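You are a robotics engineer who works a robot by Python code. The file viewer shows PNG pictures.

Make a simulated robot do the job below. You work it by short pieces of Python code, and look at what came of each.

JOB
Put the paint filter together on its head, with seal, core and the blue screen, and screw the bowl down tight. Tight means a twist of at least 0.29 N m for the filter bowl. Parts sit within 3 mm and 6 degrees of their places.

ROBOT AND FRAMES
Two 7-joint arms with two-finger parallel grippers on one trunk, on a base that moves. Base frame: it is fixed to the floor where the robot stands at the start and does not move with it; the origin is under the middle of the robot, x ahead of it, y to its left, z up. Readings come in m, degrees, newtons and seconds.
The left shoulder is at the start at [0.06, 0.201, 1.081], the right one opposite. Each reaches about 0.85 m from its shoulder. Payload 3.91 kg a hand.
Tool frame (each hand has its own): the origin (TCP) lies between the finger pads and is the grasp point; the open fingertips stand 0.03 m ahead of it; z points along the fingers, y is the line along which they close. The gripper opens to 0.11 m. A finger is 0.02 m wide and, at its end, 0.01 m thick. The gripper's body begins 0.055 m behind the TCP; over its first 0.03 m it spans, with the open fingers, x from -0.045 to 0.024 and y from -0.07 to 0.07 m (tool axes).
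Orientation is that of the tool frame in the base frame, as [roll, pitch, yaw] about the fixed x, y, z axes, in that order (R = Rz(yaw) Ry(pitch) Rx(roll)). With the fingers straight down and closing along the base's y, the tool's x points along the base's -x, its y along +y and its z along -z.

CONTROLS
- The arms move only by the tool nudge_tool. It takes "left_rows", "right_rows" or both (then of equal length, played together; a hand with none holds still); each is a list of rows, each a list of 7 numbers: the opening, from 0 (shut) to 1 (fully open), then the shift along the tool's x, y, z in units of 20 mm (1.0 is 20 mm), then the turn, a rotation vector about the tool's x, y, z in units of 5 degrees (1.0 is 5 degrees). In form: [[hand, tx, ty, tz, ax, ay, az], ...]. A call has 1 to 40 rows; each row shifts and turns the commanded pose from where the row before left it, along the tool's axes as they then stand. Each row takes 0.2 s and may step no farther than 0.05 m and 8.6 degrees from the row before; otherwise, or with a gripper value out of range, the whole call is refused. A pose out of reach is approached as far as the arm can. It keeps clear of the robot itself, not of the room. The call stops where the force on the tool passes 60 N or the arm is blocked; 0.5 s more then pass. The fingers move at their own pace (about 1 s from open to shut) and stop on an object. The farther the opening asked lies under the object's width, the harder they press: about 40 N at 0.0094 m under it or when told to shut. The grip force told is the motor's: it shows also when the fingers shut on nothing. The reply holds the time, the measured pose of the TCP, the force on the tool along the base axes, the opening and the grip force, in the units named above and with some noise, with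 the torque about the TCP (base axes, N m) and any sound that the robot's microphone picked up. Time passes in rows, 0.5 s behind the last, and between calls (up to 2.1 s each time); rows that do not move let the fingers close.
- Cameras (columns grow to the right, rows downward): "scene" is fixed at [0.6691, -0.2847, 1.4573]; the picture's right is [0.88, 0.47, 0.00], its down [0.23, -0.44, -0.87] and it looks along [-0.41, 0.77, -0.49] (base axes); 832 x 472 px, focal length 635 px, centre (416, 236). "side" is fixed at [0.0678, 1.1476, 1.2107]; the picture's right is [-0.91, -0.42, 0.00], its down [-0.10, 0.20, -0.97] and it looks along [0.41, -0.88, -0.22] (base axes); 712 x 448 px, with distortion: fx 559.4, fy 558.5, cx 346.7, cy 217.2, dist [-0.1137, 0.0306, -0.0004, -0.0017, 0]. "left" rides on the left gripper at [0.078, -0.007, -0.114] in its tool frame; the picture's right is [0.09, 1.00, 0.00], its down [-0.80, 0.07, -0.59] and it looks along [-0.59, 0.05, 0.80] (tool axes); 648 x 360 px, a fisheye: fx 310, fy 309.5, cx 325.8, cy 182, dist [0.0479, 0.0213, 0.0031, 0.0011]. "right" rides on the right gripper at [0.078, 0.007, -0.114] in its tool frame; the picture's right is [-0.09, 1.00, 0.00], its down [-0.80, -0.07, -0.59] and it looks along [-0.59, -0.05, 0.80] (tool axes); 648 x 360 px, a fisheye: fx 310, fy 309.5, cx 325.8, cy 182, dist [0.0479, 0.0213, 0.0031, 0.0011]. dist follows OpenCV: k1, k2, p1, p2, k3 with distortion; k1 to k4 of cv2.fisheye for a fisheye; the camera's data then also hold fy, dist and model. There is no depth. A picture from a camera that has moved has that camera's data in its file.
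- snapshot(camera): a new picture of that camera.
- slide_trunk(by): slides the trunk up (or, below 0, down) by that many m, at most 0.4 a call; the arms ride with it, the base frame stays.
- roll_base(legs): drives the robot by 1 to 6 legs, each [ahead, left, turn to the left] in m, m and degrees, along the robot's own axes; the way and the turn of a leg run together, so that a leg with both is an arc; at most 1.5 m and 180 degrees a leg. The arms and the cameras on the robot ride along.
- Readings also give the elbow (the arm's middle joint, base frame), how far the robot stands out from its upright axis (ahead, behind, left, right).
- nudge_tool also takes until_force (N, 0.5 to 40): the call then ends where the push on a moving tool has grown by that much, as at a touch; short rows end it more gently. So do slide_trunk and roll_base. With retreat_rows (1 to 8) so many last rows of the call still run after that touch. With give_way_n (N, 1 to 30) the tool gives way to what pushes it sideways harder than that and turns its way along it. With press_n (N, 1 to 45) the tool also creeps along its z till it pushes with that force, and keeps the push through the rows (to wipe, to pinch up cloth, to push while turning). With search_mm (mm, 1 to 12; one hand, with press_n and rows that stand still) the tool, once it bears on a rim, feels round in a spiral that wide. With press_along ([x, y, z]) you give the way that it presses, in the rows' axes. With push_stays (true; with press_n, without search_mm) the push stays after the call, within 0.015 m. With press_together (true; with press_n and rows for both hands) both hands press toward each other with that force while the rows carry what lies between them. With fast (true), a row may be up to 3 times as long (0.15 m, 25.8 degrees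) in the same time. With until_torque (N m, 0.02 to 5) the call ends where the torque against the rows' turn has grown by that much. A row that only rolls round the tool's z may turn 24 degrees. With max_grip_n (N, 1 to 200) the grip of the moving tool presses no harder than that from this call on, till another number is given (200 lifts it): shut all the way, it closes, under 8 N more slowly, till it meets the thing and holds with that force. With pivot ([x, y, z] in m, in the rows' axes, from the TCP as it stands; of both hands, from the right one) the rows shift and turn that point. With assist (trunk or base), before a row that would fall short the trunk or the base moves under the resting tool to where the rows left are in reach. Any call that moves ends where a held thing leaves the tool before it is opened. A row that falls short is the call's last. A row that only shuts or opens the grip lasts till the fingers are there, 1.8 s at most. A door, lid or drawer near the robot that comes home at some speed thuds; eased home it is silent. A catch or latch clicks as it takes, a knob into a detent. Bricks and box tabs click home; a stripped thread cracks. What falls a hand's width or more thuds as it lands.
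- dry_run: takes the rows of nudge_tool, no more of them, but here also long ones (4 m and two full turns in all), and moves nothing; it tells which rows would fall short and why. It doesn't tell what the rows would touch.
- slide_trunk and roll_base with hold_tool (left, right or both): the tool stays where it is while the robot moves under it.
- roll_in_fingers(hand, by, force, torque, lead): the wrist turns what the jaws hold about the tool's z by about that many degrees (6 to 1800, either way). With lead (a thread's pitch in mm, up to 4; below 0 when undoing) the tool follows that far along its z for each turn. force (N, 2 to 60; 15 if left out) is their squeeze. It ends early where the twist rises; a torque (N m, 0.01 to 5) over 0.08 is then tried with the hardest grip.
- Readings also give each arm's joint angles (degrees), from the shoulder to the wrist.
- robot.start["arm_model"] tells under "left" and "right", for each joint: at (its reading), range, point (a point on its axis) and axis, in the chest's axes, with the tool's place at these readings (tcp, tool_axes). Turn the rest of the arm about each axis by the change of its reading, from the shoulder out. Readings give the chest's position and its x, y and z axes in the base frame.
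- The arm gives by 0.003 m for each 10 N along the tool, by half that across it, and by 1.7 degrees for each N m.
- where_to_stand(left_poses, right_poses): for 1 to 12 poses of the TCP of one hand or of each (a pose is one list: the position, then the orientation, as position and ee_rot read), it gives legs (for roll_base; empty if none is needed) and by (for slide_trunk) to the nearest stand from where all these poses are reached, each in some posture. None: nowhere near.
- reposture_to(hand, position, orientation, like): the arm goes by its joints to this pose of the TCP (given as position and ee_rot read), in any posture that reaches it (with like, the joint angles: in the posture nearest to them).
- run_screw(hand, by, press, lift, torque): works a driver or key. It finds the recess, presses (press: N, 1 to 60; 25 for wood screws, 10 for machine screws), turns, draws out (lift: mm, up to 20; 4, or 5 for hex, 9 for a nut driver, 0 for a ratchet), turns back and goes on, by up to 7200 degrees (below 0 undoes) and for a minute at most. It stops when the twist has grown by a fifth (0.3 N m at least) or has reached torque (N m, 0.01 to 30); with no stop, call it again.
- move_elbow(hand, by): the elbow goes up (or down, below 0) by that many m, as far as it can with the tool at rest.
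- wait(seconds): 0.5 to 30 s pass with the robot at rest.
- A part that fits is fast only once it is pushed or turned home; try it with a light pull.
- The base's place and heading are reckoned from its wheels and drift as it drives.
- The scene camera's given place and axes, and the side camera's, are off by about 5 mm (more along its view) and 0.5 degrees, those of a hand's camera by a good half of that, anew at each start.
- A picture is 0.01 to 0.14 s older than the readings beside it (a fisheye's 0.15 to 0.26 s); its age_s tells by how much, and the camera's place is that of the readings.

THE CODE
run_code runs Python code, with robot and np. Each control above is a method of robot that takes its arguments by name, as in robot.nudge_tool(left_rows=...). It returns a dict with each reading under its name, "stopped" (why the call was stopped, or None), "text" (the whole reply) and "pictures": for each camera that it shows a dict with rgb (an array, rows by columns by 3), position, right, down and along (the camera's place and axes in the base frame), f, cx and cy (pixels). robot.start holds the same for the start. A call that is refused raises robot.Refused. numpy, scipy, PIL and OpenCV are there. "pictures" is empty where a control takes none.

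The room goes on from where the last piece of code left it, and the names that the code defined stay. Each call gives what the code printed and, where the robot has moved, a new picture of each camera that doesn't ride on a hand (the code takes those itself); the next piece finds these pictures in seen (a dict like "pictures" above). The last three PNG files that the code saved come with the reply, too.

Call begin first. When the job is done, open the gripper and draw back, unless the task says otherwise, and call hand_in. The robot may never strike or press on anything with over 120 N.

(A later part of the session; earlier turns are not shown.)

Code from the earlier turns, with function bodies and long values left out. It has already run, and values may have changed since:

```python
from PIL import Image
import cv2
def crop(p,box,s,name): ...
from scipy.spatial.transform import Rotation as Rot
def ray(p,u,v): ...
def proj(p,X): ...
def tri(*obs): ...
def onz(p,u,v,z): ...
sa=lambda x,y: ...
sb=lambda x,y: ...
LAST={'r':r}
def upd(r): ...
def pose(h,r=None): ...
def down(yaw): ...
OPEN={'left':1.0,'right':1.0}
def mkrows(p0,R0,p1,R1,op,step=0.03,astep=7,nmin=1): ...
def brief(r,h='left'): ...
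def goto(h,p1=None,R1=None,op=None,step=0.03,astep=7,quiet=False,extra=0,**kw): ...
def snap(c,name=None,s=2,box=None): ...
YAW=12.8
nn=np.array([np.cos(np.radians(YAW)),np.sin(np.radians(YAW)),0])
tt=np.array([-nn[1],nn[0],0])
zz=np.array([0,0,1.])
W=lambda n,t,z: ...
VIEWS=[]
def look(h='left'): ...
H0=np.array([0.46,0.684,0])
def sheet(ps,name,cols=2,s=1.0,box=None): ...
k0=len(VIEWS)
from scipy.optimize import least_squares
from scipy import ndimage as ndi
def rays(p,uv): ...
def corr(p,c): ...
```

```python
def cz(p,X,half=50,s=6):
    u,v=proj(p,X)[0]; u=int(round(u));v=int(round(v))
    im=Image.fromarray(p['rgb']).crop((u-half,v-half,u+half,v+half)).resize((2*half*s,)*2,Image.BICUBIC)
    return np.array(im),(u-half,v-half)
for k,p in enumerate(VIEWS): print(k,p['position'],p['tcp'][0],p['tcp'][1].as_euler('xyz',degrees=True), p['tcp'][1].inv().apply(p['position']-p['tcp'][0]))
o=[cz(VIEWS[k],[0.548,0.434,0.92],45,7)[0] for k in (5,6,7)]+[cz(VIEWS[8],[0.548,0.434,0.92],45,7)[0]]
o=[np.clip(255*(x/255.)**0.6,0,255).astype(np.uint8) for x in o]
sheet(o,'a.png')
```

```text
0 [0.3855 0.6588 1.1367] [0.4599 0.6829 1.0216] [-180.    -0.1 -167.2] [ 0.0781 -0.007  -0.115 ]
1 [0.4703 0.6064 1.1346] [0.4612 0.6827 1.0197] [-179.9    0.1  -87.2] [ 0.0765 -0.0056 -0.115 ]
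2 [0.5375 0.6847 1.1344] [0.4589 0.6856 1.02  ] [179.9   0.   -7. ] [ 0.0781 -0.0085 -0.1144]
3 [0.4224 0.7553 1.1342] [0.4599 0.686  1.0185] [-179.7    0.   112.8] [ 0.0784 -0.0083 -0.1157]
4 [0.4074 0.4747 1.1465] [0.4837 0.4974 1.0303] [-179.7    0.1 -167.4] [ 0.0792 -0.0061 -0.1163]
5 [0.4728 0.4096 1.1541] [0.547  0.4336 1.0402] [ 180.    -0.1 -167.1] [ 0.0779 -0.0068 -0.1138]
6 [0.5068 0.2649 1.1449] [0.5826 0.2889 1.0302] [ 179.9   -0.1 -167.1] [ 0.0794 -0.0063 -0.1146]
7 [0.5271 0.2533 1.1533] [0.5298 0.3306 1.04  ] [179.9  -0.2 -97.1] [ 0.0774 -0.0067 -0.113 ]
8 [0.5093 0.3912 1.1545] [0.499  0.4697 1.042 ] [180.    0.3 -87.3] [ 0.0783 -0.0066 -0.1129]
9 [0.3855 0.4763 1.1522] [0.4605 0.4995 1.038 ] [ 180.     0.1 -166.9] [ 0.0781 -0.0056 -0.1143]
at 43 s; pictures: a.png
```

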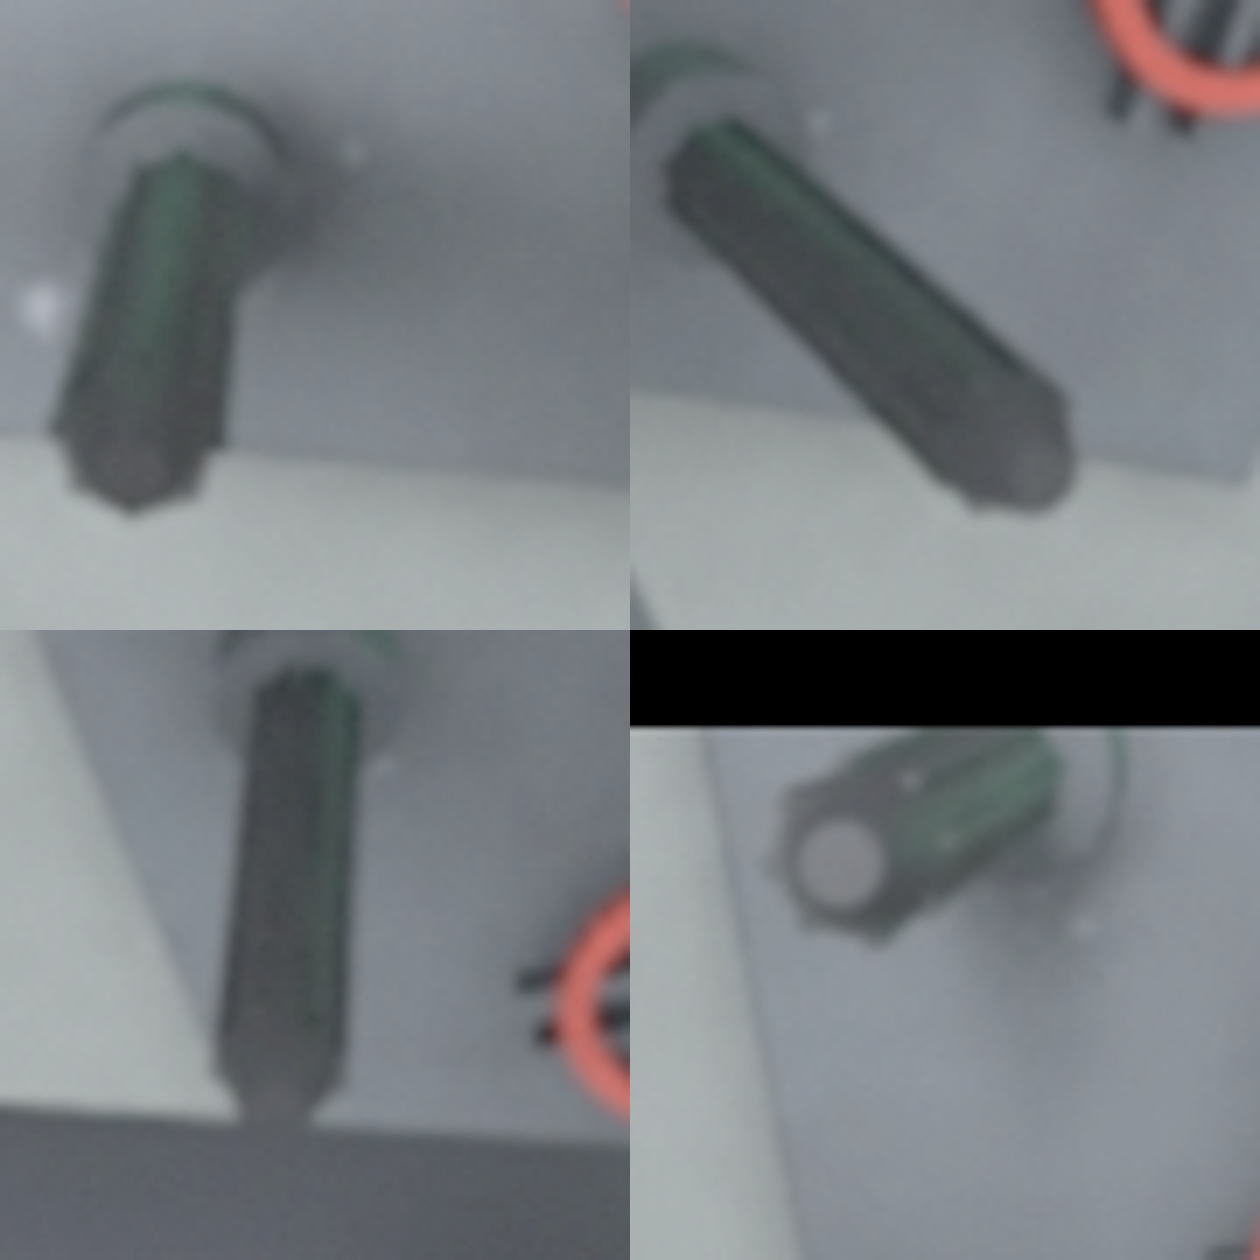

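```python
def redmask(p):
    a=p['rgb'].astype(float); return a[...,0]-0.5*(a[...,1]+a[...,2])
def ringpts(p,X,rad=0.022,n=48,fn=redmask,thr=40,span=0.006):
    m=fn(p); out=[]; wid=[]
    for th in np.linspace(0,2*np.pi,n,endpoint=False):
        e=np.array([np.cos(th),np.sin(th),0]); rs=np.linspace(rad-span,rad+span,61)
        uv=proj(p,X+rs[:,None]*e)
        if uv.min()<1 or uv[:,0].max()>m.shape[1]-2 or uv[:,1].max()>m.shape[0]-2: continue
        val=ndi.map_coordinates(m,[uv[:,1],uv[:,0]],order=1)
        if val.max()<thr or val[0]>val.max()*.4 or val[-1]>val.max()*.4: continue
        w=np.clip(val-val.max()*.4,0,None)
        out.append((uv*w[:,None]).sum(0)/w.sum()); wid.append((val>val.max()/2).sum()*(rs[1]-rs[0]))
    return np.array(out),np.array(wid)
RP={}
for k,p in enumerate(VIEWS):
    m=redmask(p)>50; lab,n=ndi.label(m)
    u,v=proj(p,[0.483,0.497,0.88])[0]
    best=None
    for i in range(1,n+1):
        ys,xs=np.nonzero(lab==i)
        if len(xs)>150 and np.hypot(xs.mean()-u,ys.mean()-v)<30: best=(xs,ys)
    if best is None: continue
    d=rays(p,np.stack(best,1)); P=p['position']+d*((0.88-p['position'][2])/d[:,2])[:,None]
    s=least_squares(lambda x:np.hypot(P[:,0]-x[0],P[:,1]-x[1])-x[2],[*P[:,:2].mean(0),0.02]).x
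    pts,w=ringpts(p,np.array([s[0],s[1],0.88]),s[2]); RP[k]=pts
    print(k,s,len(pts),np.median(w))
```

```text
0 [0.486  0.4798 0.025 ] 48 0.0061999999999999625
2 [0.4846 0.4841 0.0247] 48 0.0061999999999999625
4 [0.4842 0.4804 0.0249] 48 0.005599999999999966
5 [0.4863 0.4785 0.0247] 35 0.005599999999999966
6 [0.4856 0.4774 0.0247] 48 0.00659999999999996
7 [0.4855 0.4785 0.0248] 48 0.006999999999999958
8 [0.4846 0.4803 0.0248] 48 0.005599999999999966
9 [0.4846 0.4799 0.0249] 48 0.005599999999999966
at 43 s; pictures: none, as the robot has not moved
```

```python
f4=lambda x,y:(240+x/4-.5,20+y/4-.5)
# bolts: A near-right(-t,-n), B near-left(+t,-n), C far-right(-t,+n), D far-left(+t,+n)
PT={'A':[(0,f4(63,63))],'B':[(0,f4(520,99)),(1,f4(490,347)),(3,f4(253,35))],'C':[(0,f4(63,312)),(2,f4(607,25))],'D':[(0,f4(483,346)),(1,f4(240,366)),(2,f4(160,134)),(3,f4(518,105))]}
PT['B'].append((2,f4(236,366)))
PT['hole']=[(0,f4(272,253)),(1,f4(347,191)),(2,f4(426,252)),(3,f4(324,336))]
PT['neck']=[(0,f4(271,280)),(1,f4(347,219)),(2,f4(430,280)),(3,f4(323,357))]
for n,o in PT.items(): print(n,*tri(*[(VIEWS[k],*uv) for k,uv in o])) if len(o)>1 else None
PT.pop('A');PT.pop('C')
names=list(PT)
def res(x,c_free=True):
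    c=x[:6]; ring=x[6:10]; Ps=x[10:].reshape(-1,3); out=[]
    Q=[corr(p,c) for p in VIEWS]
    for k,pts in RP.items():
        q=Q[k]; d=rays(q,pts); P=q['position']+d*((ring[2]-q['position'][2])/d[:,2])[:,None]
        out+=list((np.hypot(P[:,0]-ring[0],P[:,1]-ring[1])-ring[3])*1000*0.3)
    for n,X in zip(names,Ps):
        for k,uv in PT[n]: out+=list((proj(Q[k],X)[0]-uv)*0.7)
    out+=list(c[:3]/0.003*.5)+list(c[3:]/0.005*.5)
    return np.array(out)
x0=np.r_[np.zeros(6),0.485,0.48,0.88,0.0248,np.concatenate([tri(*[(VIEWS[k],*uv) for k,uv in PT[n]])[0] for n in names])]
s=least_squares(res,x0,x_scale=0.001); print(s.x[:6],s.x[6:10],dict(zip(names,s.x[10:].reshape(-1,3))),np.std(s.fun))
CL=s.x[:6]
for k,pts in RP.items():
    q=corr(VIEWS[k],CL); d=rays(q,pts); P=q['position']+d*((s.x[8]-q['position'][2])/d[:,2])[:,None]
    print(k,least_squares(lambda x:np.hypot(P[:,0]-x[0],P[:,1]-x[1])-x[2],[*P[:,:2].mean(0),0.02]).x)
for n in names: print(n,*tri(*[(corr(VIEWS[k],CL),*uv) for k,uv in PT[n]]))
```

```text
B [0.4234 0.7114 0.8678] [0.0017, 0.0007, 0.001, 0.0023]
C [0.501  0.6298 0.8697] [0.0021, 0.0021]
D [0.4796 0.724  0.8686] [0.0019, 0.0006, 0.0019, 0.0013]
hole [0.4619 0.6698 0.9033] [0.0017, 0.0005, 0.0018, 0.0007]
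neck [0.4616 0.6707 0.9181] [0.0021, 0.0003, 0.0012, 0.0013]
[-0.0005 -0.0022 -0.0008 -0.0053  0.0038  0.0054] [0.4842 0.4805 0.878  0.0249] {'B': array([0.423 , 0.7118, 0.8649]), 'D': array([0.4797, 0.7246, 0.8654]), 'hole': array([0.4618, 0.6697, 0.9   ]), 'neck': array([0.4615, 0.6705, 0.9148])} 0.223603342456595
0 [0.4846 0.4801 0.0248]
2 [0.4844 0.4807 0.0249]
4 [0.4835 0.4812 0.025 ]
5 [0.4852 0.4799 0.0249]
6 [0.4846 0.4809 0.0249]
7 [0.4842 0.4803 0.0249]
8 [0.4835 0.48   0.0249]
9 [0.4841 0.4806 0.0249]
B [0.423  0.7118 0.8648] [0.0009, 0.0016, 0.0002, 0.0012]
D [0.4798 0.7245 0.8656] [0.0013, 0.0013, 0.0007, 0.0005]
hole [0.4618 0.6697 0.9   ] [0.001, 0.001, 0.0009, 0.0004]
neck [0.4615 0.6705 0.9148] [0.0015, 0.0007, 0.0005, 0.0011]
at 43 s; pictures: none, as the robot has not moved
```

```python
for i in range(6):
    r=upd(robot.wait(seconds=0.5)); p=snap('left'); T,R=pose('left')
    print(r['time_s'],r['left_position'],r['left_ee_rot'],p['position'],p['along'],r['robot x, y, heading'],r['chest position'],r['left_joint angles'])
print(robot.snapshot(camera='left')['text'], robot.snapshot(camera='left')['taken'])
```

```text
43.6 [0.4605, 0.4995, 1.038] [180.0, 0.1, -166.9] [0.3855 0.4763 1.1522] [ 0.5671  0.1836 -0.8029] [-0.0231, 0.2566, 13.0] [-0.0173, 0.2562, 1.0821] [-11.7, 36.2, 4.8, 81.5, -23.6, 69.6, 25.6]
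44.1 [0.4605, 0.4995, 1.038] [180.0, 0.1, -166.9] [0.3855 0.4762 1.1522] [ 0.5671  0.1836 -0.8029] [-0.0231, 0.2566, 13.0] [-0.0173, 0.2562, 1.0821] [-11.7, 36.2, 4.9, 81.5, -23.6, 69.6, 25.6]
44.6 [0.4605, 0.4995, 1.038] [180.0, 0.1, -166.9] [0.3855 0.4763 1.1522] [ 0.5672  0.1836 -0.8029] [-0.0231, 0.2566, 13.0] [-0.0173, 0.2562, 1.0821] [-11.7, 36.2, 4.9, 81.5, -23.6, 69.6, 25.6]
45.1 [0.4605, 0.4995, 1.038] [180.0, 0.1, -166.9] [0.3855 0.4763 1.1522] [ 0.5672  0.1836 -0.8029] [-0.0231, 0.2566, 13.0] [-0.0173, 0.2562, 1.0821] [-11.7, 36.2, 4.9, 81.5, -23.6, 69.6, 25.6]
45.6 [0.4605, 0.4995, 1.038] [180.0, 0.1, -166.9] [0.3855 0.4763 1.1522] [ 0.5672  0.1836 -0.8029] [-0.0231, 0.2566, 13.0] [-0.0173, 0.2562, 1.0821] [-11.7, 36.2, 4.9, 81.5, -23.6, 69.6, 25.6]
46.1 [0.4605, 0.4995, 1.038] [180.0, 0.1, -166.9] [0.3855 0.4763 1.1522] [ 0.5672  0.1836 -0.8029] [-0.0231, 0.2566, 13.0] [-0.0173, 0.2562, 1.0821] [-11.7, 36.2, 4.8, 81.5, -23.6, 69.6, 25.6]
taken
at 46 s; pictures: scene, side
```

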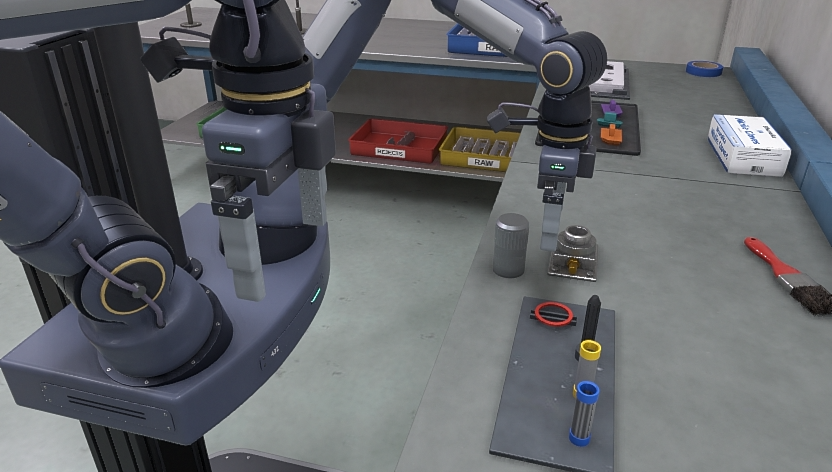

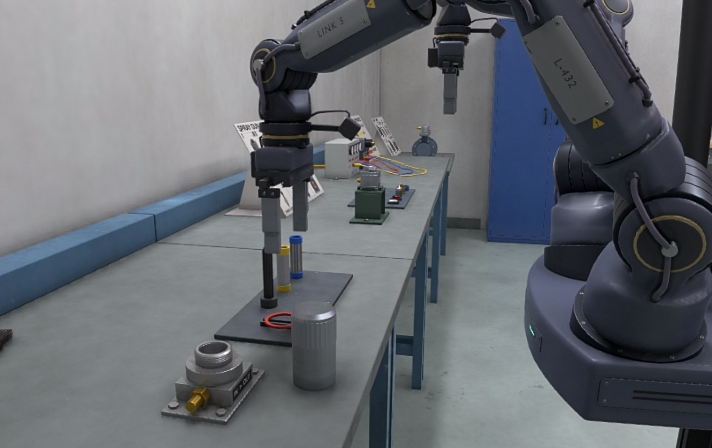

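```python
for k,p in enumerate(VIEWS):
    T,R=p['tcp']; M=np.stack([p['right'],p['down'],p['along']],1)
    print(k,R.inv().apply(p['position']-T),(R.inv()*Rot.from_matrix(M)).as_euler('xyz',degrees=True))
mp=np.mean([p['tcp'][1].inv().apply(p['position']-p['tcp'][0]) for p in VIEWS],0)
mR=Rot.concatenate([p['tcp'][1].inv()*Rot.from_matrix(np.stack([p['right'],p['down'],p['along']],1)) for p in VIEWS]).mean()
def viatcp(p):
    q=dict(p);T,R=p['tcp'];q['position']=T+R.apply(mp);q['right'],q['down'],q['along']=(R*mR).as_matrix().T;return q
V0=VIEWS; VIEWS=[viatcp(p) for p in V0]
s2=least_squares(res,x0,x_scale=0.001); print(s2.x[:6],s2.x[6:10],dict(zip(names,s2.x[10:].reshape(-1,3))),np.std(s2.fun))
VIEWS=V0
```

```text
0 [ 0.0781 -0.007  -0.115 ] [-36.587   -0.0871  84.9375]
1 [ 0.0765 -0.0056 -0.115 ] [-36.3499  -0.0366  84.9484]
2 [ 0.0781 -0.0085 -0.1144] [-36.4     -0.0916  84.8603]
3 [ 0.0784 -0.0083 -0.1157] [-36.5829  -0.04    84.9533]
4 [ 0.0792 -0.0061 -0.1163] [-36.4377   0.2184  85.0171]
5 [ 0.0779 -0.0068 -0.1138] [-36.4291  -0.0157  84.9171]
6 [ 0.0794 -0.0063 -0.1146] [-36.4357  -0.147   84.9659]
7 [ 0.0774 -0.0067 -0.113 ] [-36.303   -0.0657  85.039 ]
8 [ 0.0783 -0.0066 -0.1129] [-36.5859   0.0672  85.0103]
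9 [ 0.0781 -0.0056 -0.1143] [-36.496   -0.102   85.0315]
[-0.0002 -0.      0.0007  0.0063  0.0022 -0.0003] [0.4845 0.4794 0.8772 0.0249] {'B': array([0.4229, 0.7116, 0.8604]), 'D': array([0.4801, 0.7246, 0.8611]), 'hole': array([0.4623, 0.6692, 0.8972]), 'neck': array([0.462 , 0.6701, 0.9126])} 0.23315755537129004
at 46 s; pictures: none, as the robot has not moved
```

```python
def avgp(p):
    a=viatcp(p); q=dict(p); q['position']=(a['position']+p['position'])/2
    M=Rot.concatenate([Rot.from_matrix(np.stack([x['right'],x['down'],x['along']],1)) for x in (a,p)]).mean().as_matrix()
    q['right'],q['down'],q['along']=M.T; return q
VIEWS=[avgp(p) for p in V0]
s3=least_squares(res,x0,x_scale=0.001); print(s3.x[:6],s3.x[6:10],dict(zip(names,s3.x[10:].reshape(-1,3))),np.std(s3.fun))
VIEWS=V0; CL=s3.x[:6]
cal=lambda p: corr(avgp(p),CL)
def rect(p,C,half=0.04,px=600,ax=None,grid=0.01,circ=()):
    a,b=ax if ax else (-tt,-nn)   # picture right, picture down
    g=(np.arange(px)+.5)/px*2*half-half
    X=C+g[None,:,None]*a+g[:,None,None]*b
    uv=proj(p,X.reshape(-1,3)).reshape(px,px,2).astype(np.float32)
    im=cv2.remap(p['rgb'],uv[...,0],uv[...,1],cv2.INTER_CUBIC)
    k=px/(2*half)
    if grid:
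        for v in np.arange(-np.floor(half/grid),np.floor(half/grid)+1)*grid:
            for w in np.arange(-np.floor(half/grid),np.floor(half/grid)+1)*grid:
                cv2.drawMarker(im,(int(px/2+v*k),int(px/2+w*k)),(0,255,255) if (v or w) else (255,0,255),cv2.MARKER_CROSS,7,1)
    for rr in circ: cv2.circle(im,(px//2,px//2),int(round(rr*k)),(0,255,0),1)
    return im
HN=s3.x[10:].reshape(-1,3)[names.index('neck')]
sheet([rect(cal(p),HN,circ=(0.017,0.021)) for p in VIEWS[:4]],'a.png')
```

```text
[-0.0003 -0.0013  0.0002  0.0006  0.003   0.0025] [0.4844 0.4799 0.8773 0.0249] {'B': array([0.423 , 0.7117, 0.8624]), 'D': array([0.4799, 0.7246, 0.863 ]), 'hole': array([0.462 , 0.6694, 0.8983]), 'neck': array([0.4617, 0.6703, 0.9135])} 0.18511215401263667
at 46 s; pictures: a.png
```

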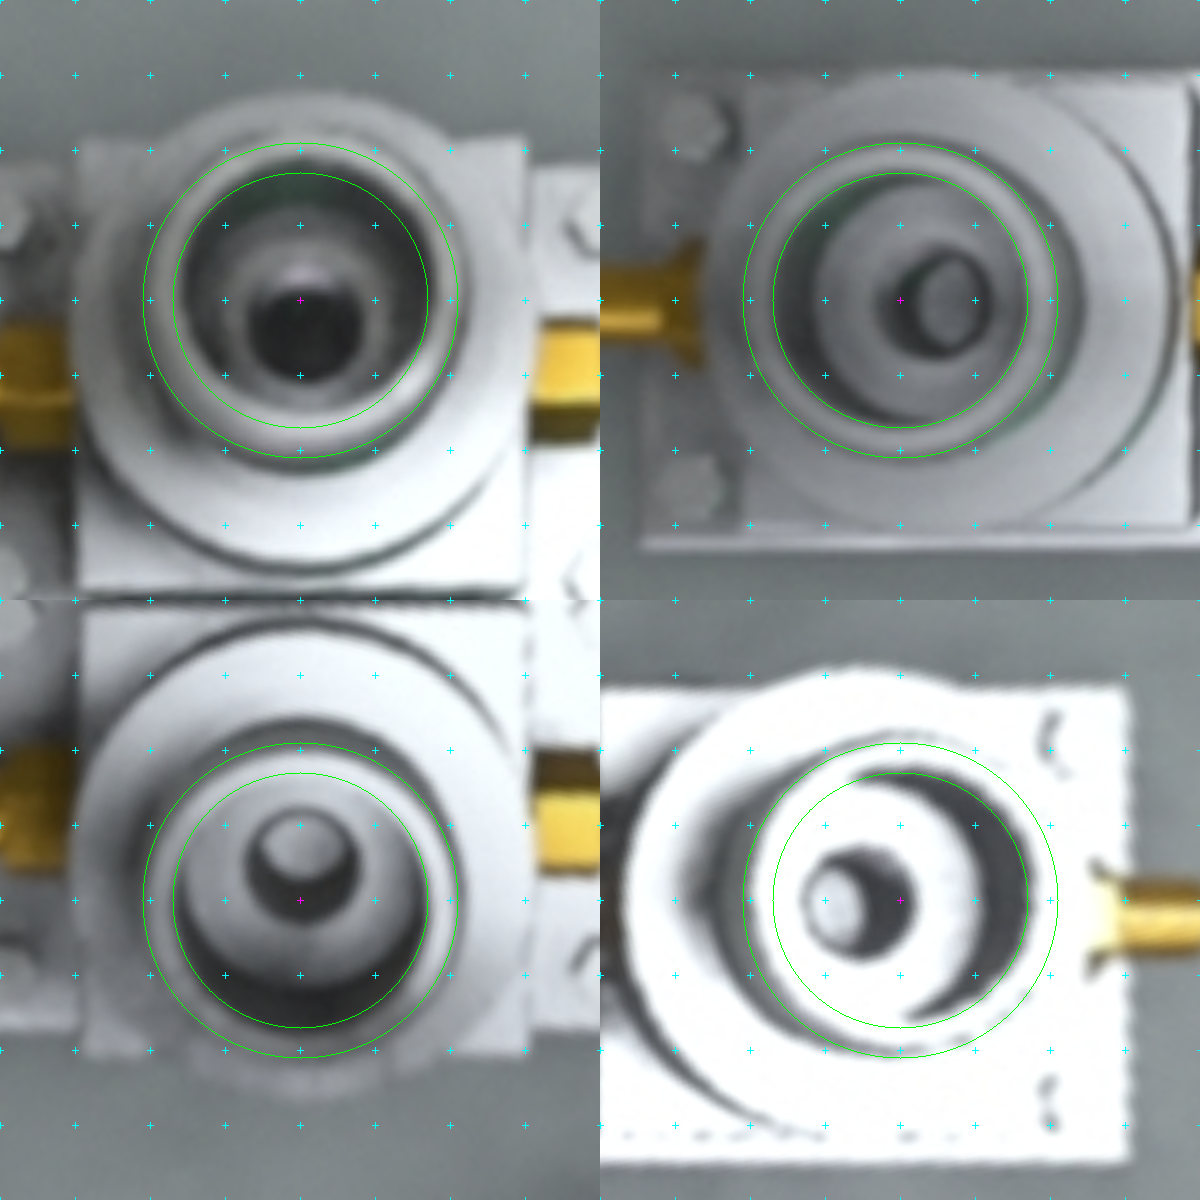

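```python
def circfit(obs,X0,r0,zfix=None):
    def f(x):
        out=[]
        for q,pts in obs:
            z=x[2] if zfix is None else zfix
            d=rays(q,pts); P=q['position']+d*((z-q['position'][2])/d[:,2])[:,None]
            out+=list((np.hypot(P[:,0]-x[0],P[:,1]-x[1])-x[3])*1000)
        return np.array(out)
    s=least_squares(f,[*X0,r0],x_scale=0.001,loss='soft_l1',f_scale=0.5); return s.x,np.std(s.fun)
CV=[cal(p) for p in VIEWS]
blue=tri((CV[4],59.5,144.5),(CV[5],763-648,90.5),(CV[6],302,456-360),(CV[7],889-648,380-360),(CV[9],713-648,878-720));print('blue',blue)
yel=tri((CV[4],122,147),(CV[5],848-648,90),(CV[6],408,467-360),(CV[7],926-648,477-360),(CV[9],773-648,882-720));print('yel',yel)
def off(k,X,half,s,x,y):
    u0,v0=cz(VIEWS[k],X,half,s)[1]; return (CV[k],u0+x/s-.5,v0+y/s-.5)
c0=[0.548,0.434,0.92]
core=tri(off(5,c0,45,7,133,468),off(6,c0,45,7,1033-630,468),off(8,c0,45,7,841-630,862-630));print('core',core)
sheet([rect(CV[k],blue[0],0.025,400,circ=(0.009,0.013)) for k in (5,6,7)]+[rect(CV[k],core[0],0.025,400,circ=(0.004,0.008)) for k in (5,6,8)],'a.png',cols=3)
goto('left',[0.37,0.594,1.06],down(YAW)); look(); goto('left',[0.37,0.594,1.05],down(YAW+90)); look();goto('left',[0.37,0.594,1.05],down(YAW+170)); look()
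sheet(VIEWS[-3:],'b.png')
```

```text
blue (array([0.5831, 0.2724, 0.9425]), [0.0003, 0.0016, 0.0004, 0.0005, 0.0008])
yel (array([0.5659, 0.3446, 0.9437]), [0.0002, 0.0011, 0.0008, 0.001, 0.0008])
core (array([0.5494, 0.4172, 0.968 ]), [0.0005, 0.0004, 0.0002])
t 47.6 pos [0.3704, 0.5948, 1.0585] rot [-179.8, 0.4, -167.5] F [0.1, -0.1, -0.3] M [0.0, 0.0, 0.03] open 0.1099 grip 0.1 stopped None
   >> left joints allow a turn about the tool's z of: [220.0, -170.0]
t 51.0 pos [0.3717, 0.5941, 1.0523] rot [179.4, -0.1, -77.2] F [-0.2, 0.2, -0.6] M [0.01, -0.01, -0.03] open 0.1099 grip 0.2 stopped None
   >> left joints allow a turn about the tool's z of: [290.0, -80.0]
t 54.4 pos [0.3704, 0.5937, 1.0488] rot [-179.9, 0.3, 2.8] F [0.6, 0.2, 0.6] M [-0.02, -0.02, 0.01] open 0.1099 grip 0.1 stopped None
   >> left joints allow a turn about the tool's z of: [360.0, 0.0]
at 55 s; pictures: scene, side, a.png, b.png
```

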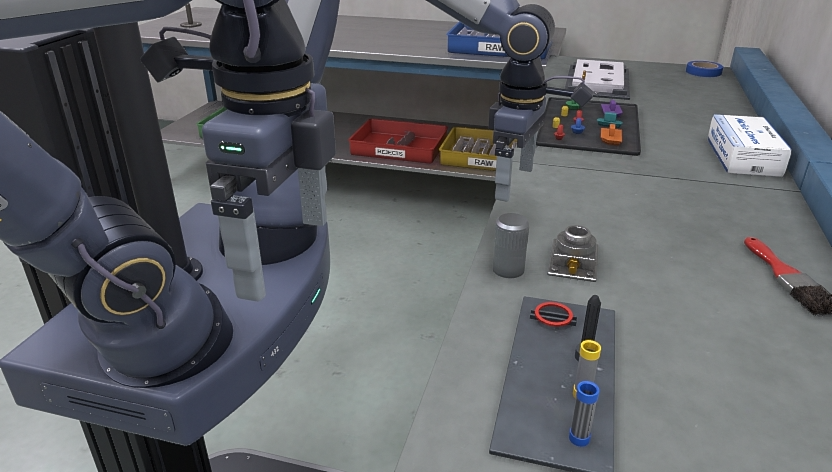

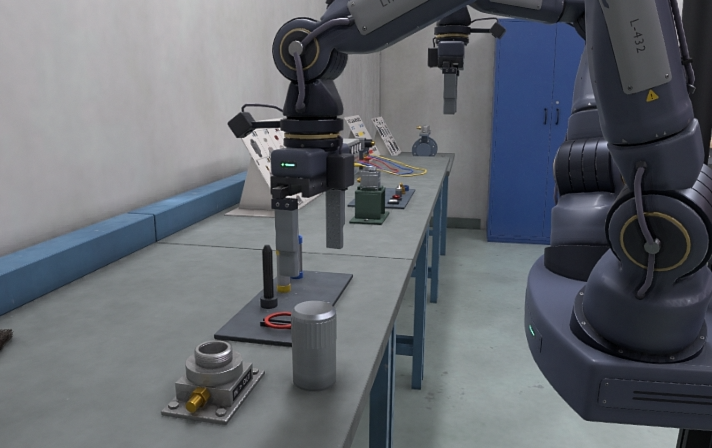

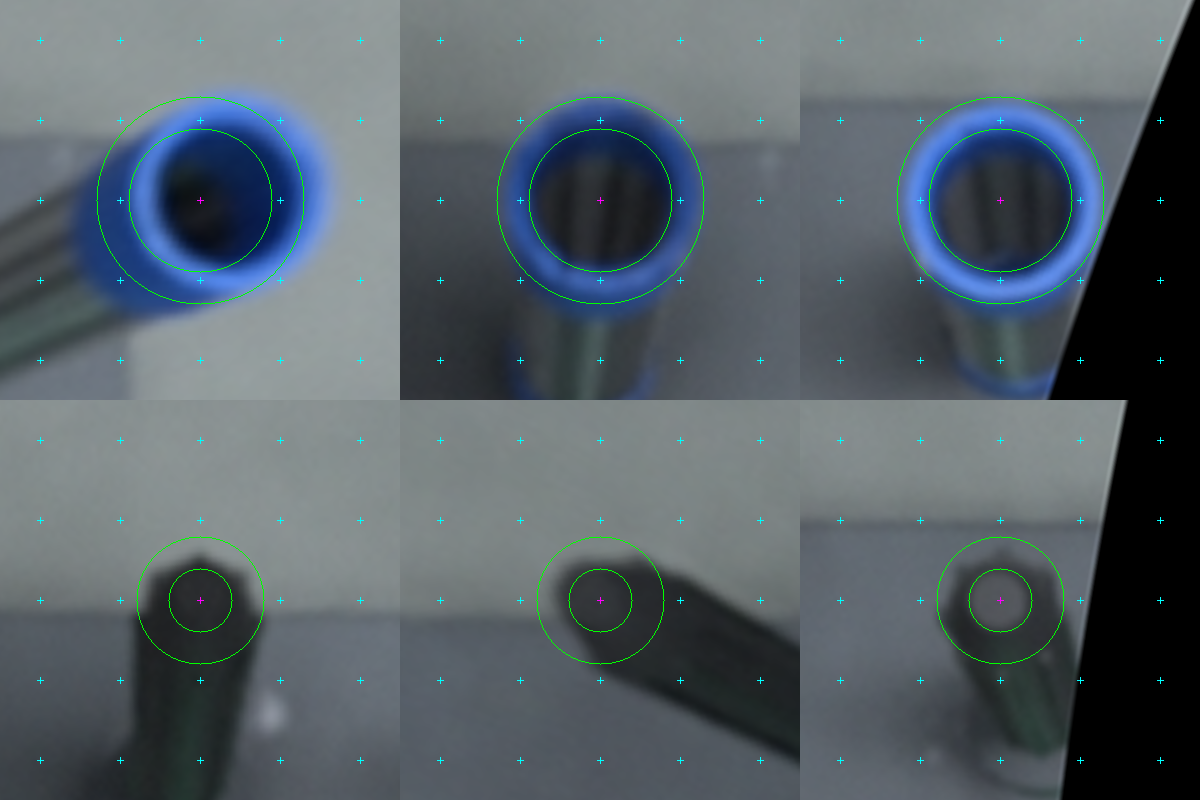

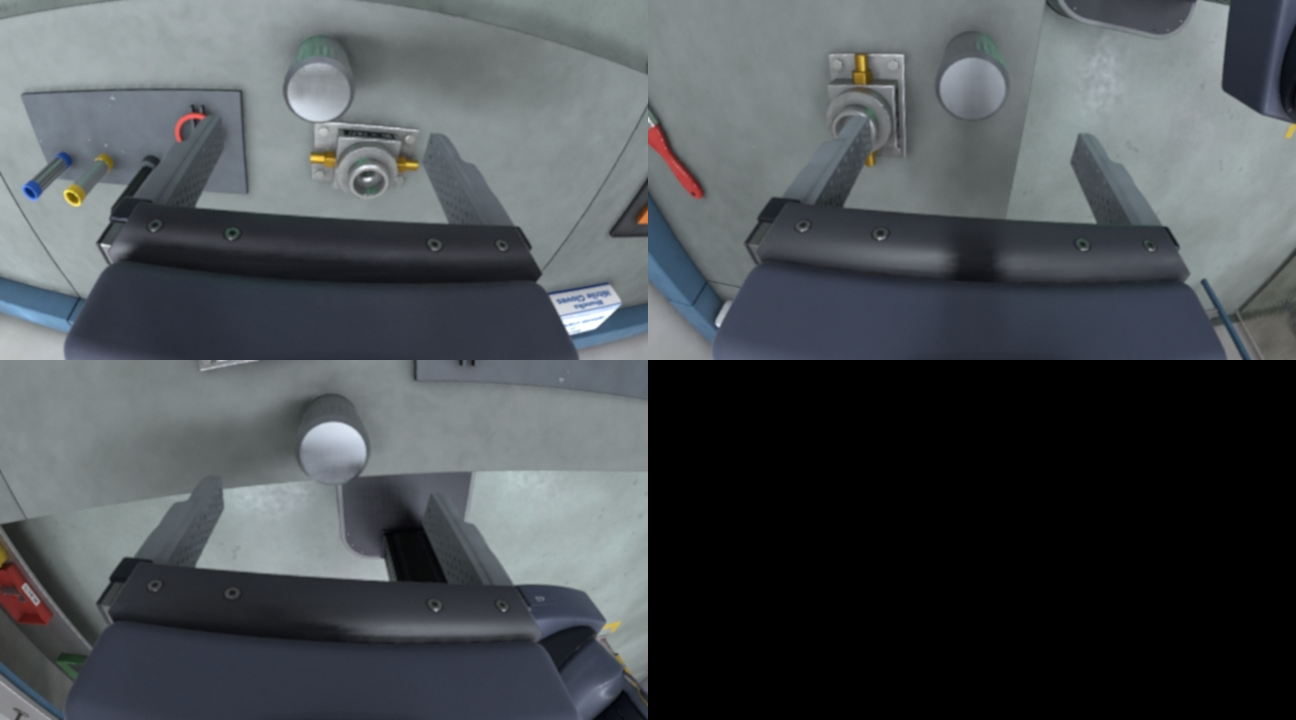

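```python
RING=np.array([0.4844,0.4799,0.8773]); HN=np.array([0.4620,0.6701,0.9135]); CORE=core[0].copy(); BLUE=blue[0].copy()
goto('left',[0.42,0.54,1.06],down(YAW+70),quiet=True)
goto('left',[*RING[:2],1.02],down(YAW-25),op=0.68,quiet=True)
goto('left',[*RING[:2],0.945],down(YAW-25))
p=look(); q=cal(p)
pts,w=ringpts(q,RING,0.0249); print(len(pts),np.median(w),circfit([(q,pts)],RING,0.025))
crop(p,(0,0,648,360),2,'a.png')
snap('side','b.png',4,(160,200,400,400))
```

```text
t 62.6 pos [0.4821, 0.4791, 0.9463] rot [-179.9, 0.0, 168.0] F [-1.1, 0.3, 0.0] M [-0.02, -0.01, 0.01] open 0.075 grip 0.1 stopped None
   >> left joints allow a turn about the tool's z of: [200.0, -220.0]
48 0.005599999999999966 (array([0.4034, 0.4876, 1.0598, 0.    ]), np.float64(4.0493726079269863e-07))
at 63 s; pictures: scene, side, a.png, b.png
```

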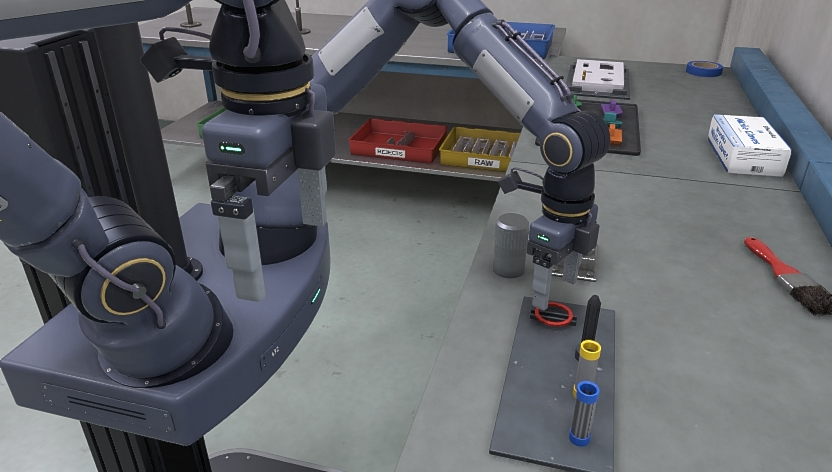

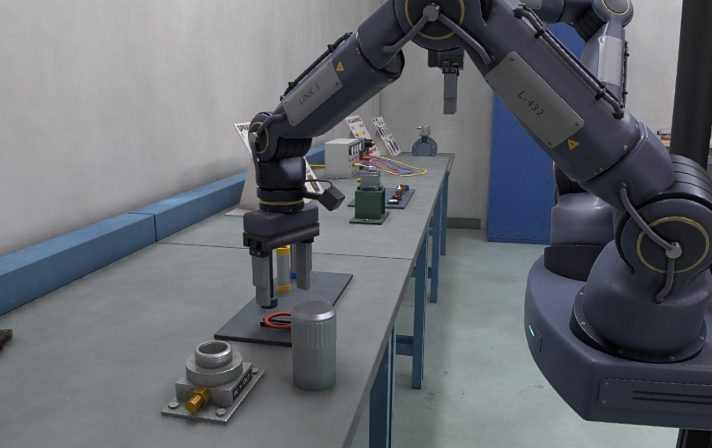

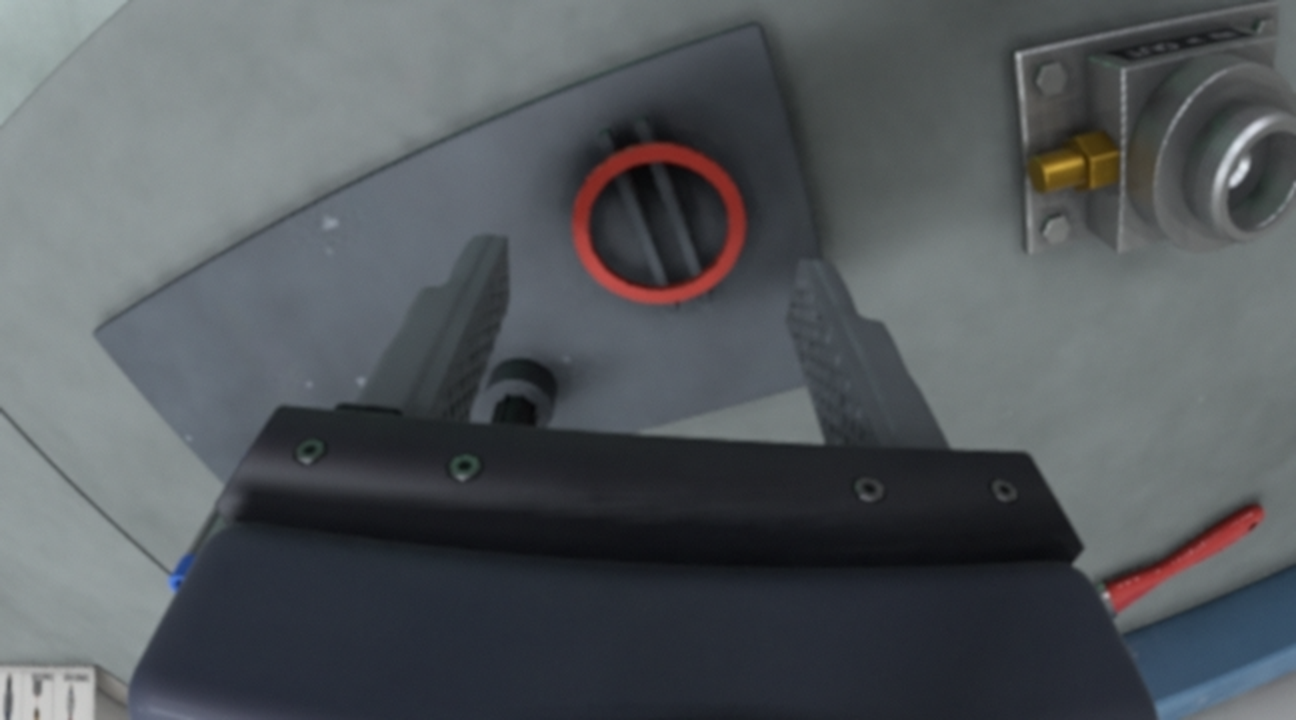

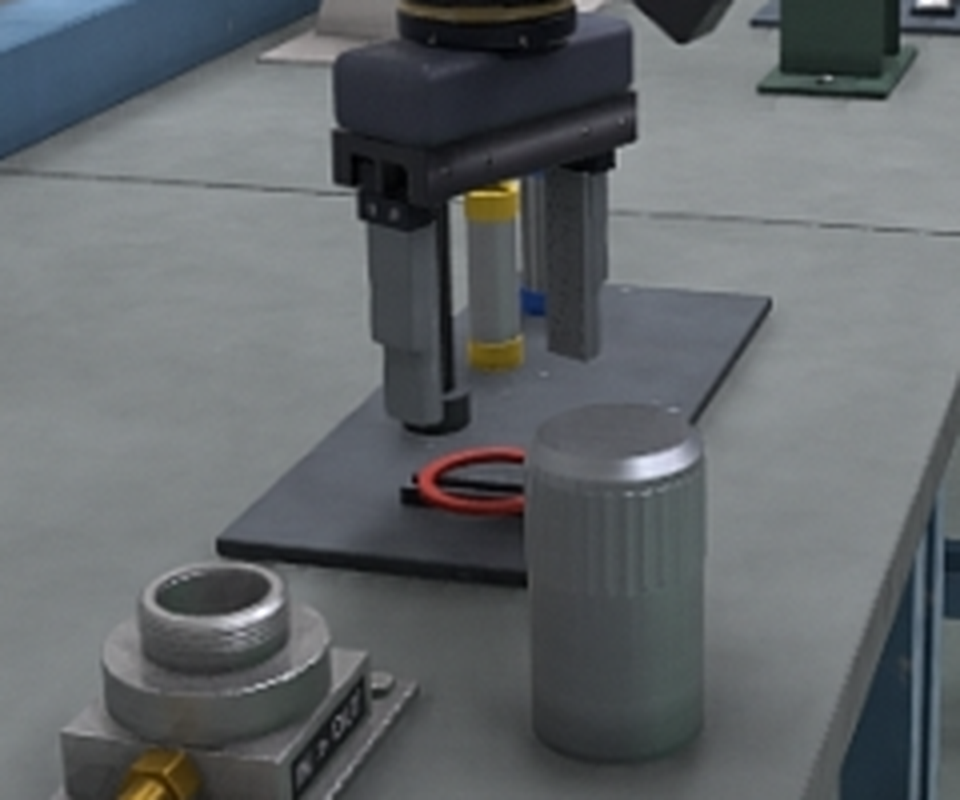

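```python
def toolcam(c=None):
    # camera in tool frame
    q=dict(VIEWS[0]);q['position']=mp.copy();q['right'],q['down'],q['along']=mR.as_matrix().T
    return corr(q,CL if c is None else c)
def tcam(p):
    q=toolcam(); q['rgb']=p['rgb']; return q
def fit1(q,pts,X0,r=None,z=None):
    def f(x):
        zz_=x[2] if z is None else z; rr=x[2] if r is None else r
        d=rays(q,pts); P=q['position']+d*((zz_-q['position'][2])/d[:,2])[:,None]
        return (np.hypot(P[:,0]-x[0],P[:,1]-x[1])-rr)*1000
    s=least_squares(f,[X0[0],X0[1],X0[2] if z is None else 0.02],x_scale=0.001,loss='soft_l1',f_scale=0.3); return s.x,round(float(np.std(s.fun)),2)
def overlay(q,segs,box,s,name=None):
    im=np.array(Image.fromarray(q['rgb']).crop(box).resize(((box[2]-box[0])*s,(box[3]-box[1])*s),Image.BICUBIC))
    for P in segs:
        uv=(proj(q,np.array(P))-box[:2]+.5)*s-.5
        cv2.polylines(im,[np.round(uv*16).astype(np.int32)],False,(0,255,0),1,cv2.LINE_AA,4)
    if name: Image.fromarray(im).save(name)
    return im
def circle(C,r,n=60):
    th=np.linspace(0,2*np.pi,n); return np.array(C)+r*np.stack([np.cos(th),np.sin(th),0*th],1)
def fingers(o):
    S_=[]
    for sg in (1,-1):
        y=sg*o/2
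        S_.append([[0.01,y,0],[0.01,y,0.03],[-0.01,y,0.03],[-0.01,y,0]]); S_.append([[0.01,y,0.03],[0.01,y+sg*0.01,0.03],[0.01,y+sg*0.01,0.01]])
    return S_
print(fit1(q,pts,RING,r=0.0249),fit1(q,pts,RING,z=0.8773))
print('tool',fit1(tcam(p),pts,[0,0,0.07],r=0.0249), toolcam()['position'])
_=overlay(tcam(p),fingers(0.075),(200,60,460,200),5,'a.png')
```

```text
(array([0.4834, 0.4803, 0.8783]), 0.05) (array([0.4838, 0.4802, 0.025 ]), 0.05)
tool (array([-0.0006,  0.0025,  0.068 ]), 0.05) [ 0.079  -0.0072 -0.1136]
at 63 s; pictures: a.png
```

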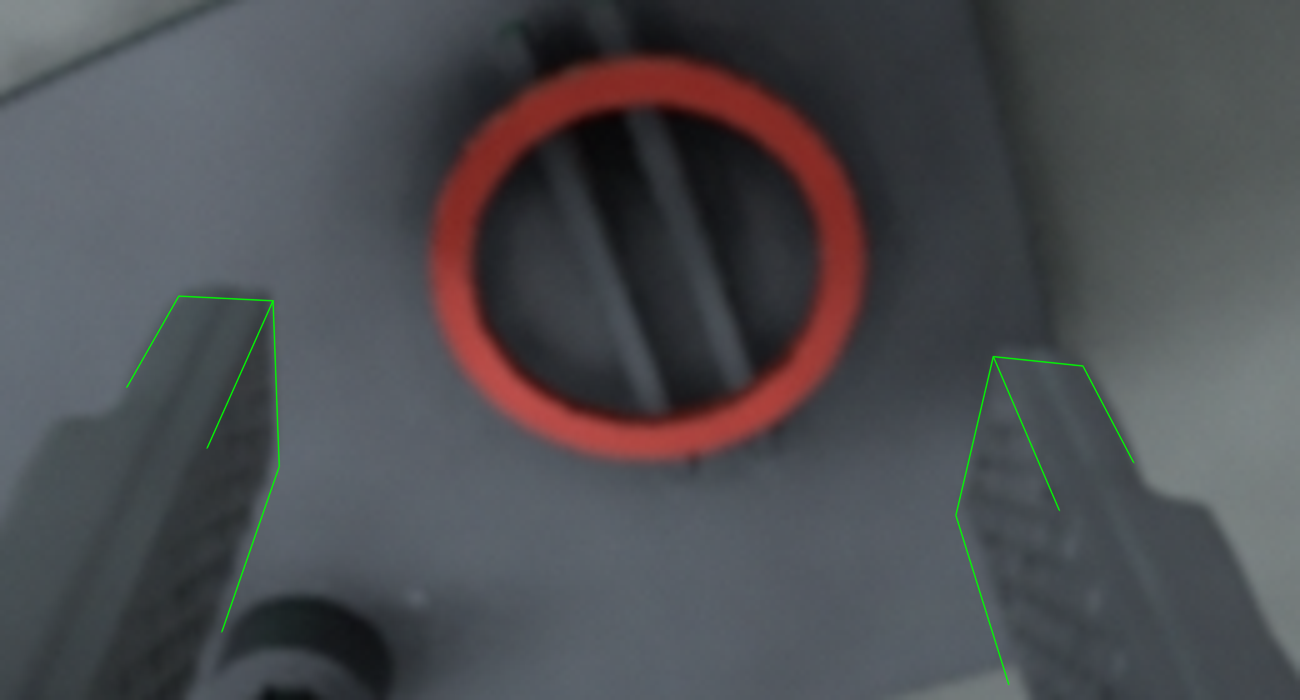

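```python
def rel(h,d=(0,0,0),rv=(0,0,0),op=None,step=0.02,astep=6,extra=0,quiet=False,**kw):
    if op is not None: OPEN[h]=op
    rows=mkrows(np.zeros(3),Rot.identity(),np.array(d,float),Rot.from_rotvec(np.radians(rv)),OPEN[h],step,astep)+[[OPEN[h],0,0,0,0,0,0]]*extra
    r=upd(robot.nudge_tool(**{h+'_rows':rows},**kw))
    if not quiet: brief(r,h)
    return r
def relw(h,d,**kw): return rel(h,pose(h)[1].inv().apply(d),**kw)
def ringtool(p,X0):
    q=tcam(p); X=np.array(X0,float)
    for i in range(2):
        pts,w=ringpts(q,X,0.0249); X,e=fit1(q,pts,X,r=0.0249)
    return X,e,len(pts),np.median(w)
rel('left',(-0.0006,0.0025,0.0),quiet=True)
rel('left',(0,0,0.028),until_force=4)
p=look(); X=ringtool(p,[0,0,0.04]); print(X)
rel('left',(X[0][0],X[0][1],X[0][2]-0.0262),step=0.004,until_force=3)
p=look(); X=ringtool(p,[0,0,0.026]); print(X)
_=overlay(tcam(p),fingers(0.075),(200,60,460,200),5,'a.png')
snap('side','b.png',6,(220,260,340,360));snap('scene','c.png',6,(500,250,620,350))
```

```text
t 65.0 pos [0.4833, 0.481, 0.9169] rot [-179.9, 0.1, 168.1] F [0.2, -0.2, -0.9] M [-0.03, 0.01, 0.0] open 0.075 grip 0.0 stopped None
   >> left joints allow a turn about the tool's z of: [200.0, -220.0]
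(array([-0.0011,  0.0006,  0.0396]), 0.09, 48, np.float64(0.005599999999999966))
t 66.7 pos [0.4843, 0.4807, 0.9038] rot [-179.9, 0.1, 168.2] F [-1.2, -0.5, -0.2] M [0.01, 0.02, 0.0] open 0.075 grip 0.0 stopped None
   >> left joints allow a turn about the tool's z of: [200.0, -220.0]
(array([ 0.0009, -0.0009,  0.0262]), 0.08, 48, np.float64(0.005599999999999966))
at 67 s; pictures: scene, side, a.png, b.png, c.png
```

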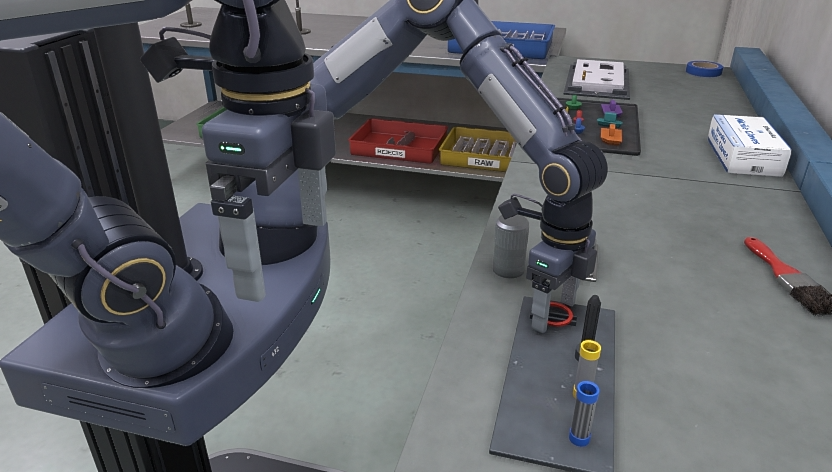

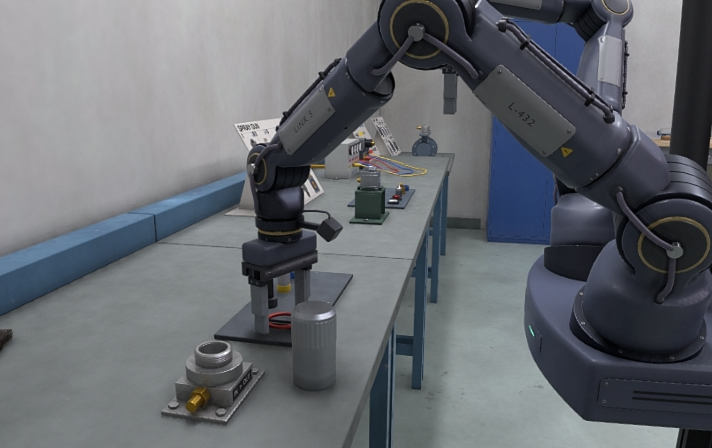

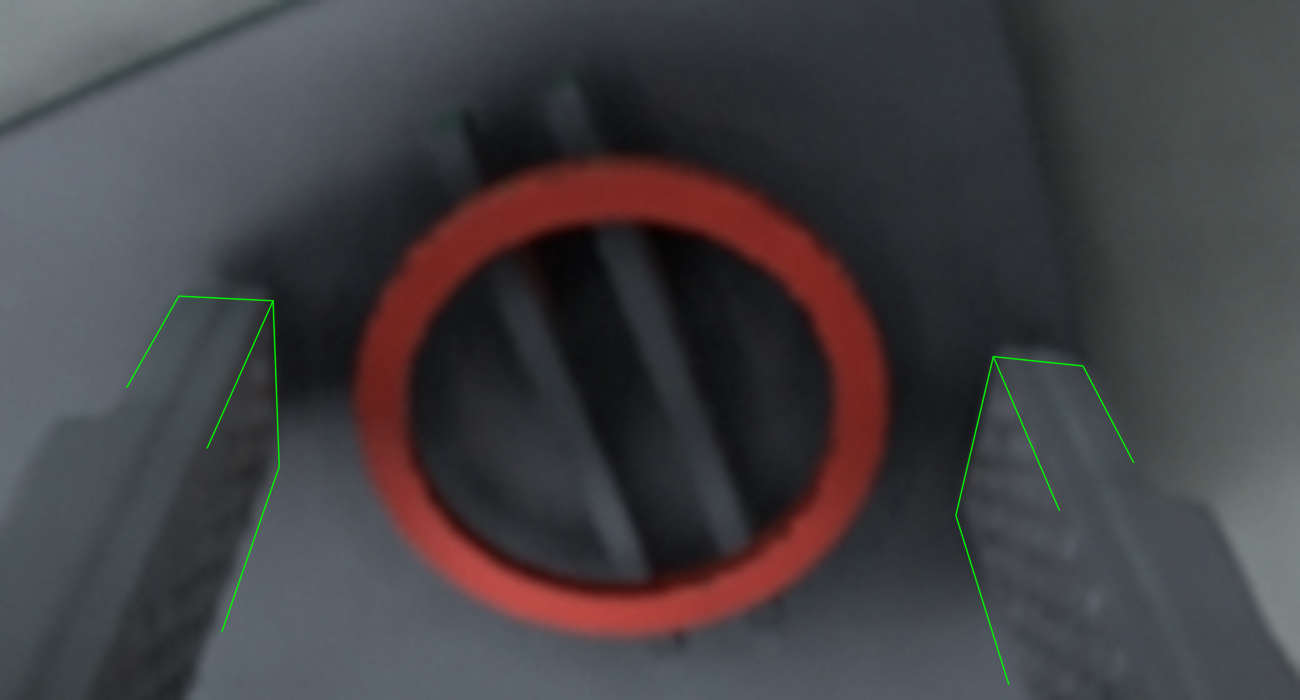

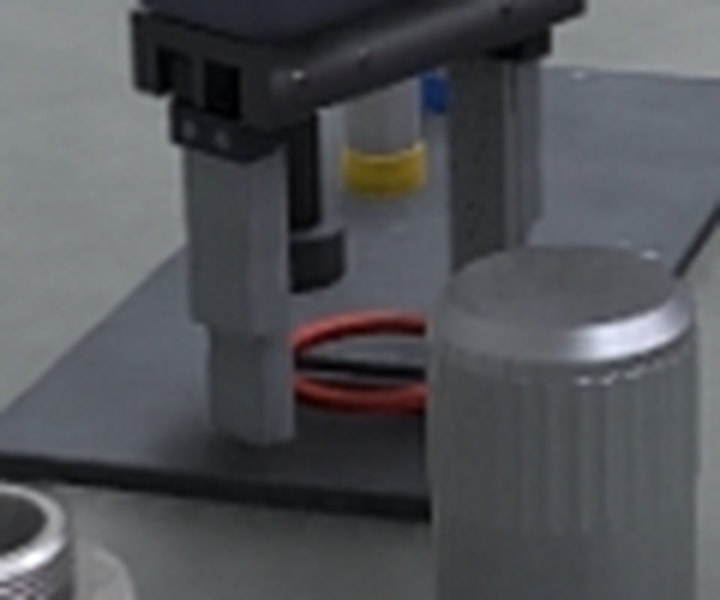

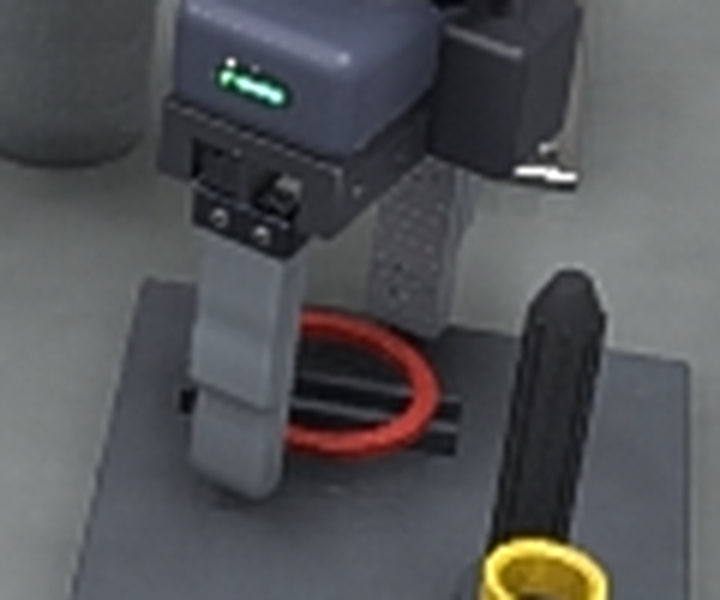

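```python
rel('left',(0.0003,-0.0005,0),op=0.56,extra=1,max_grip_n=7,quiet=True)
rel('left',op=0.0,extra=4,max_grip_n=7)
p=look(); brief(LAST['r']); X=ringtool(p,[0,0,0.026]); print(X)
_=overlay(tcam(p),fingers(LAST['r']['left_opening']),(200,60,460,200),5,'a.png')
snap('side','b.png',6,(220,260,340,360));snap('scene','c.png',6,(500,250,620,350))
```

```text
t 70.7 pos [0.4838, 0.4806, 0.9038] rot [179.8, 0.0, 168.1] F [0.6, -0.3, 0.1] M [0.04, 0.03, 0.01] open 0.0545 grip 6.2 stopped None
   >> left joints allow a turn about the tool's z of: [200.0, -220.0]
t 71.2 pos [0.4838, 0.4806, 0.9039] rot [179.8, 0.0, 168.1] F [0.6, 0.5, 0.4] M [0.0, 0.01, 0.01] open 0.0545 grip 6.0 stopped None
(array([0.001, 0.   , 0.026]), 0.15, 48, np.float64(0.005399999999999967))
at 71 s; pictures: scene, side, a.png, b.png, c.png
```

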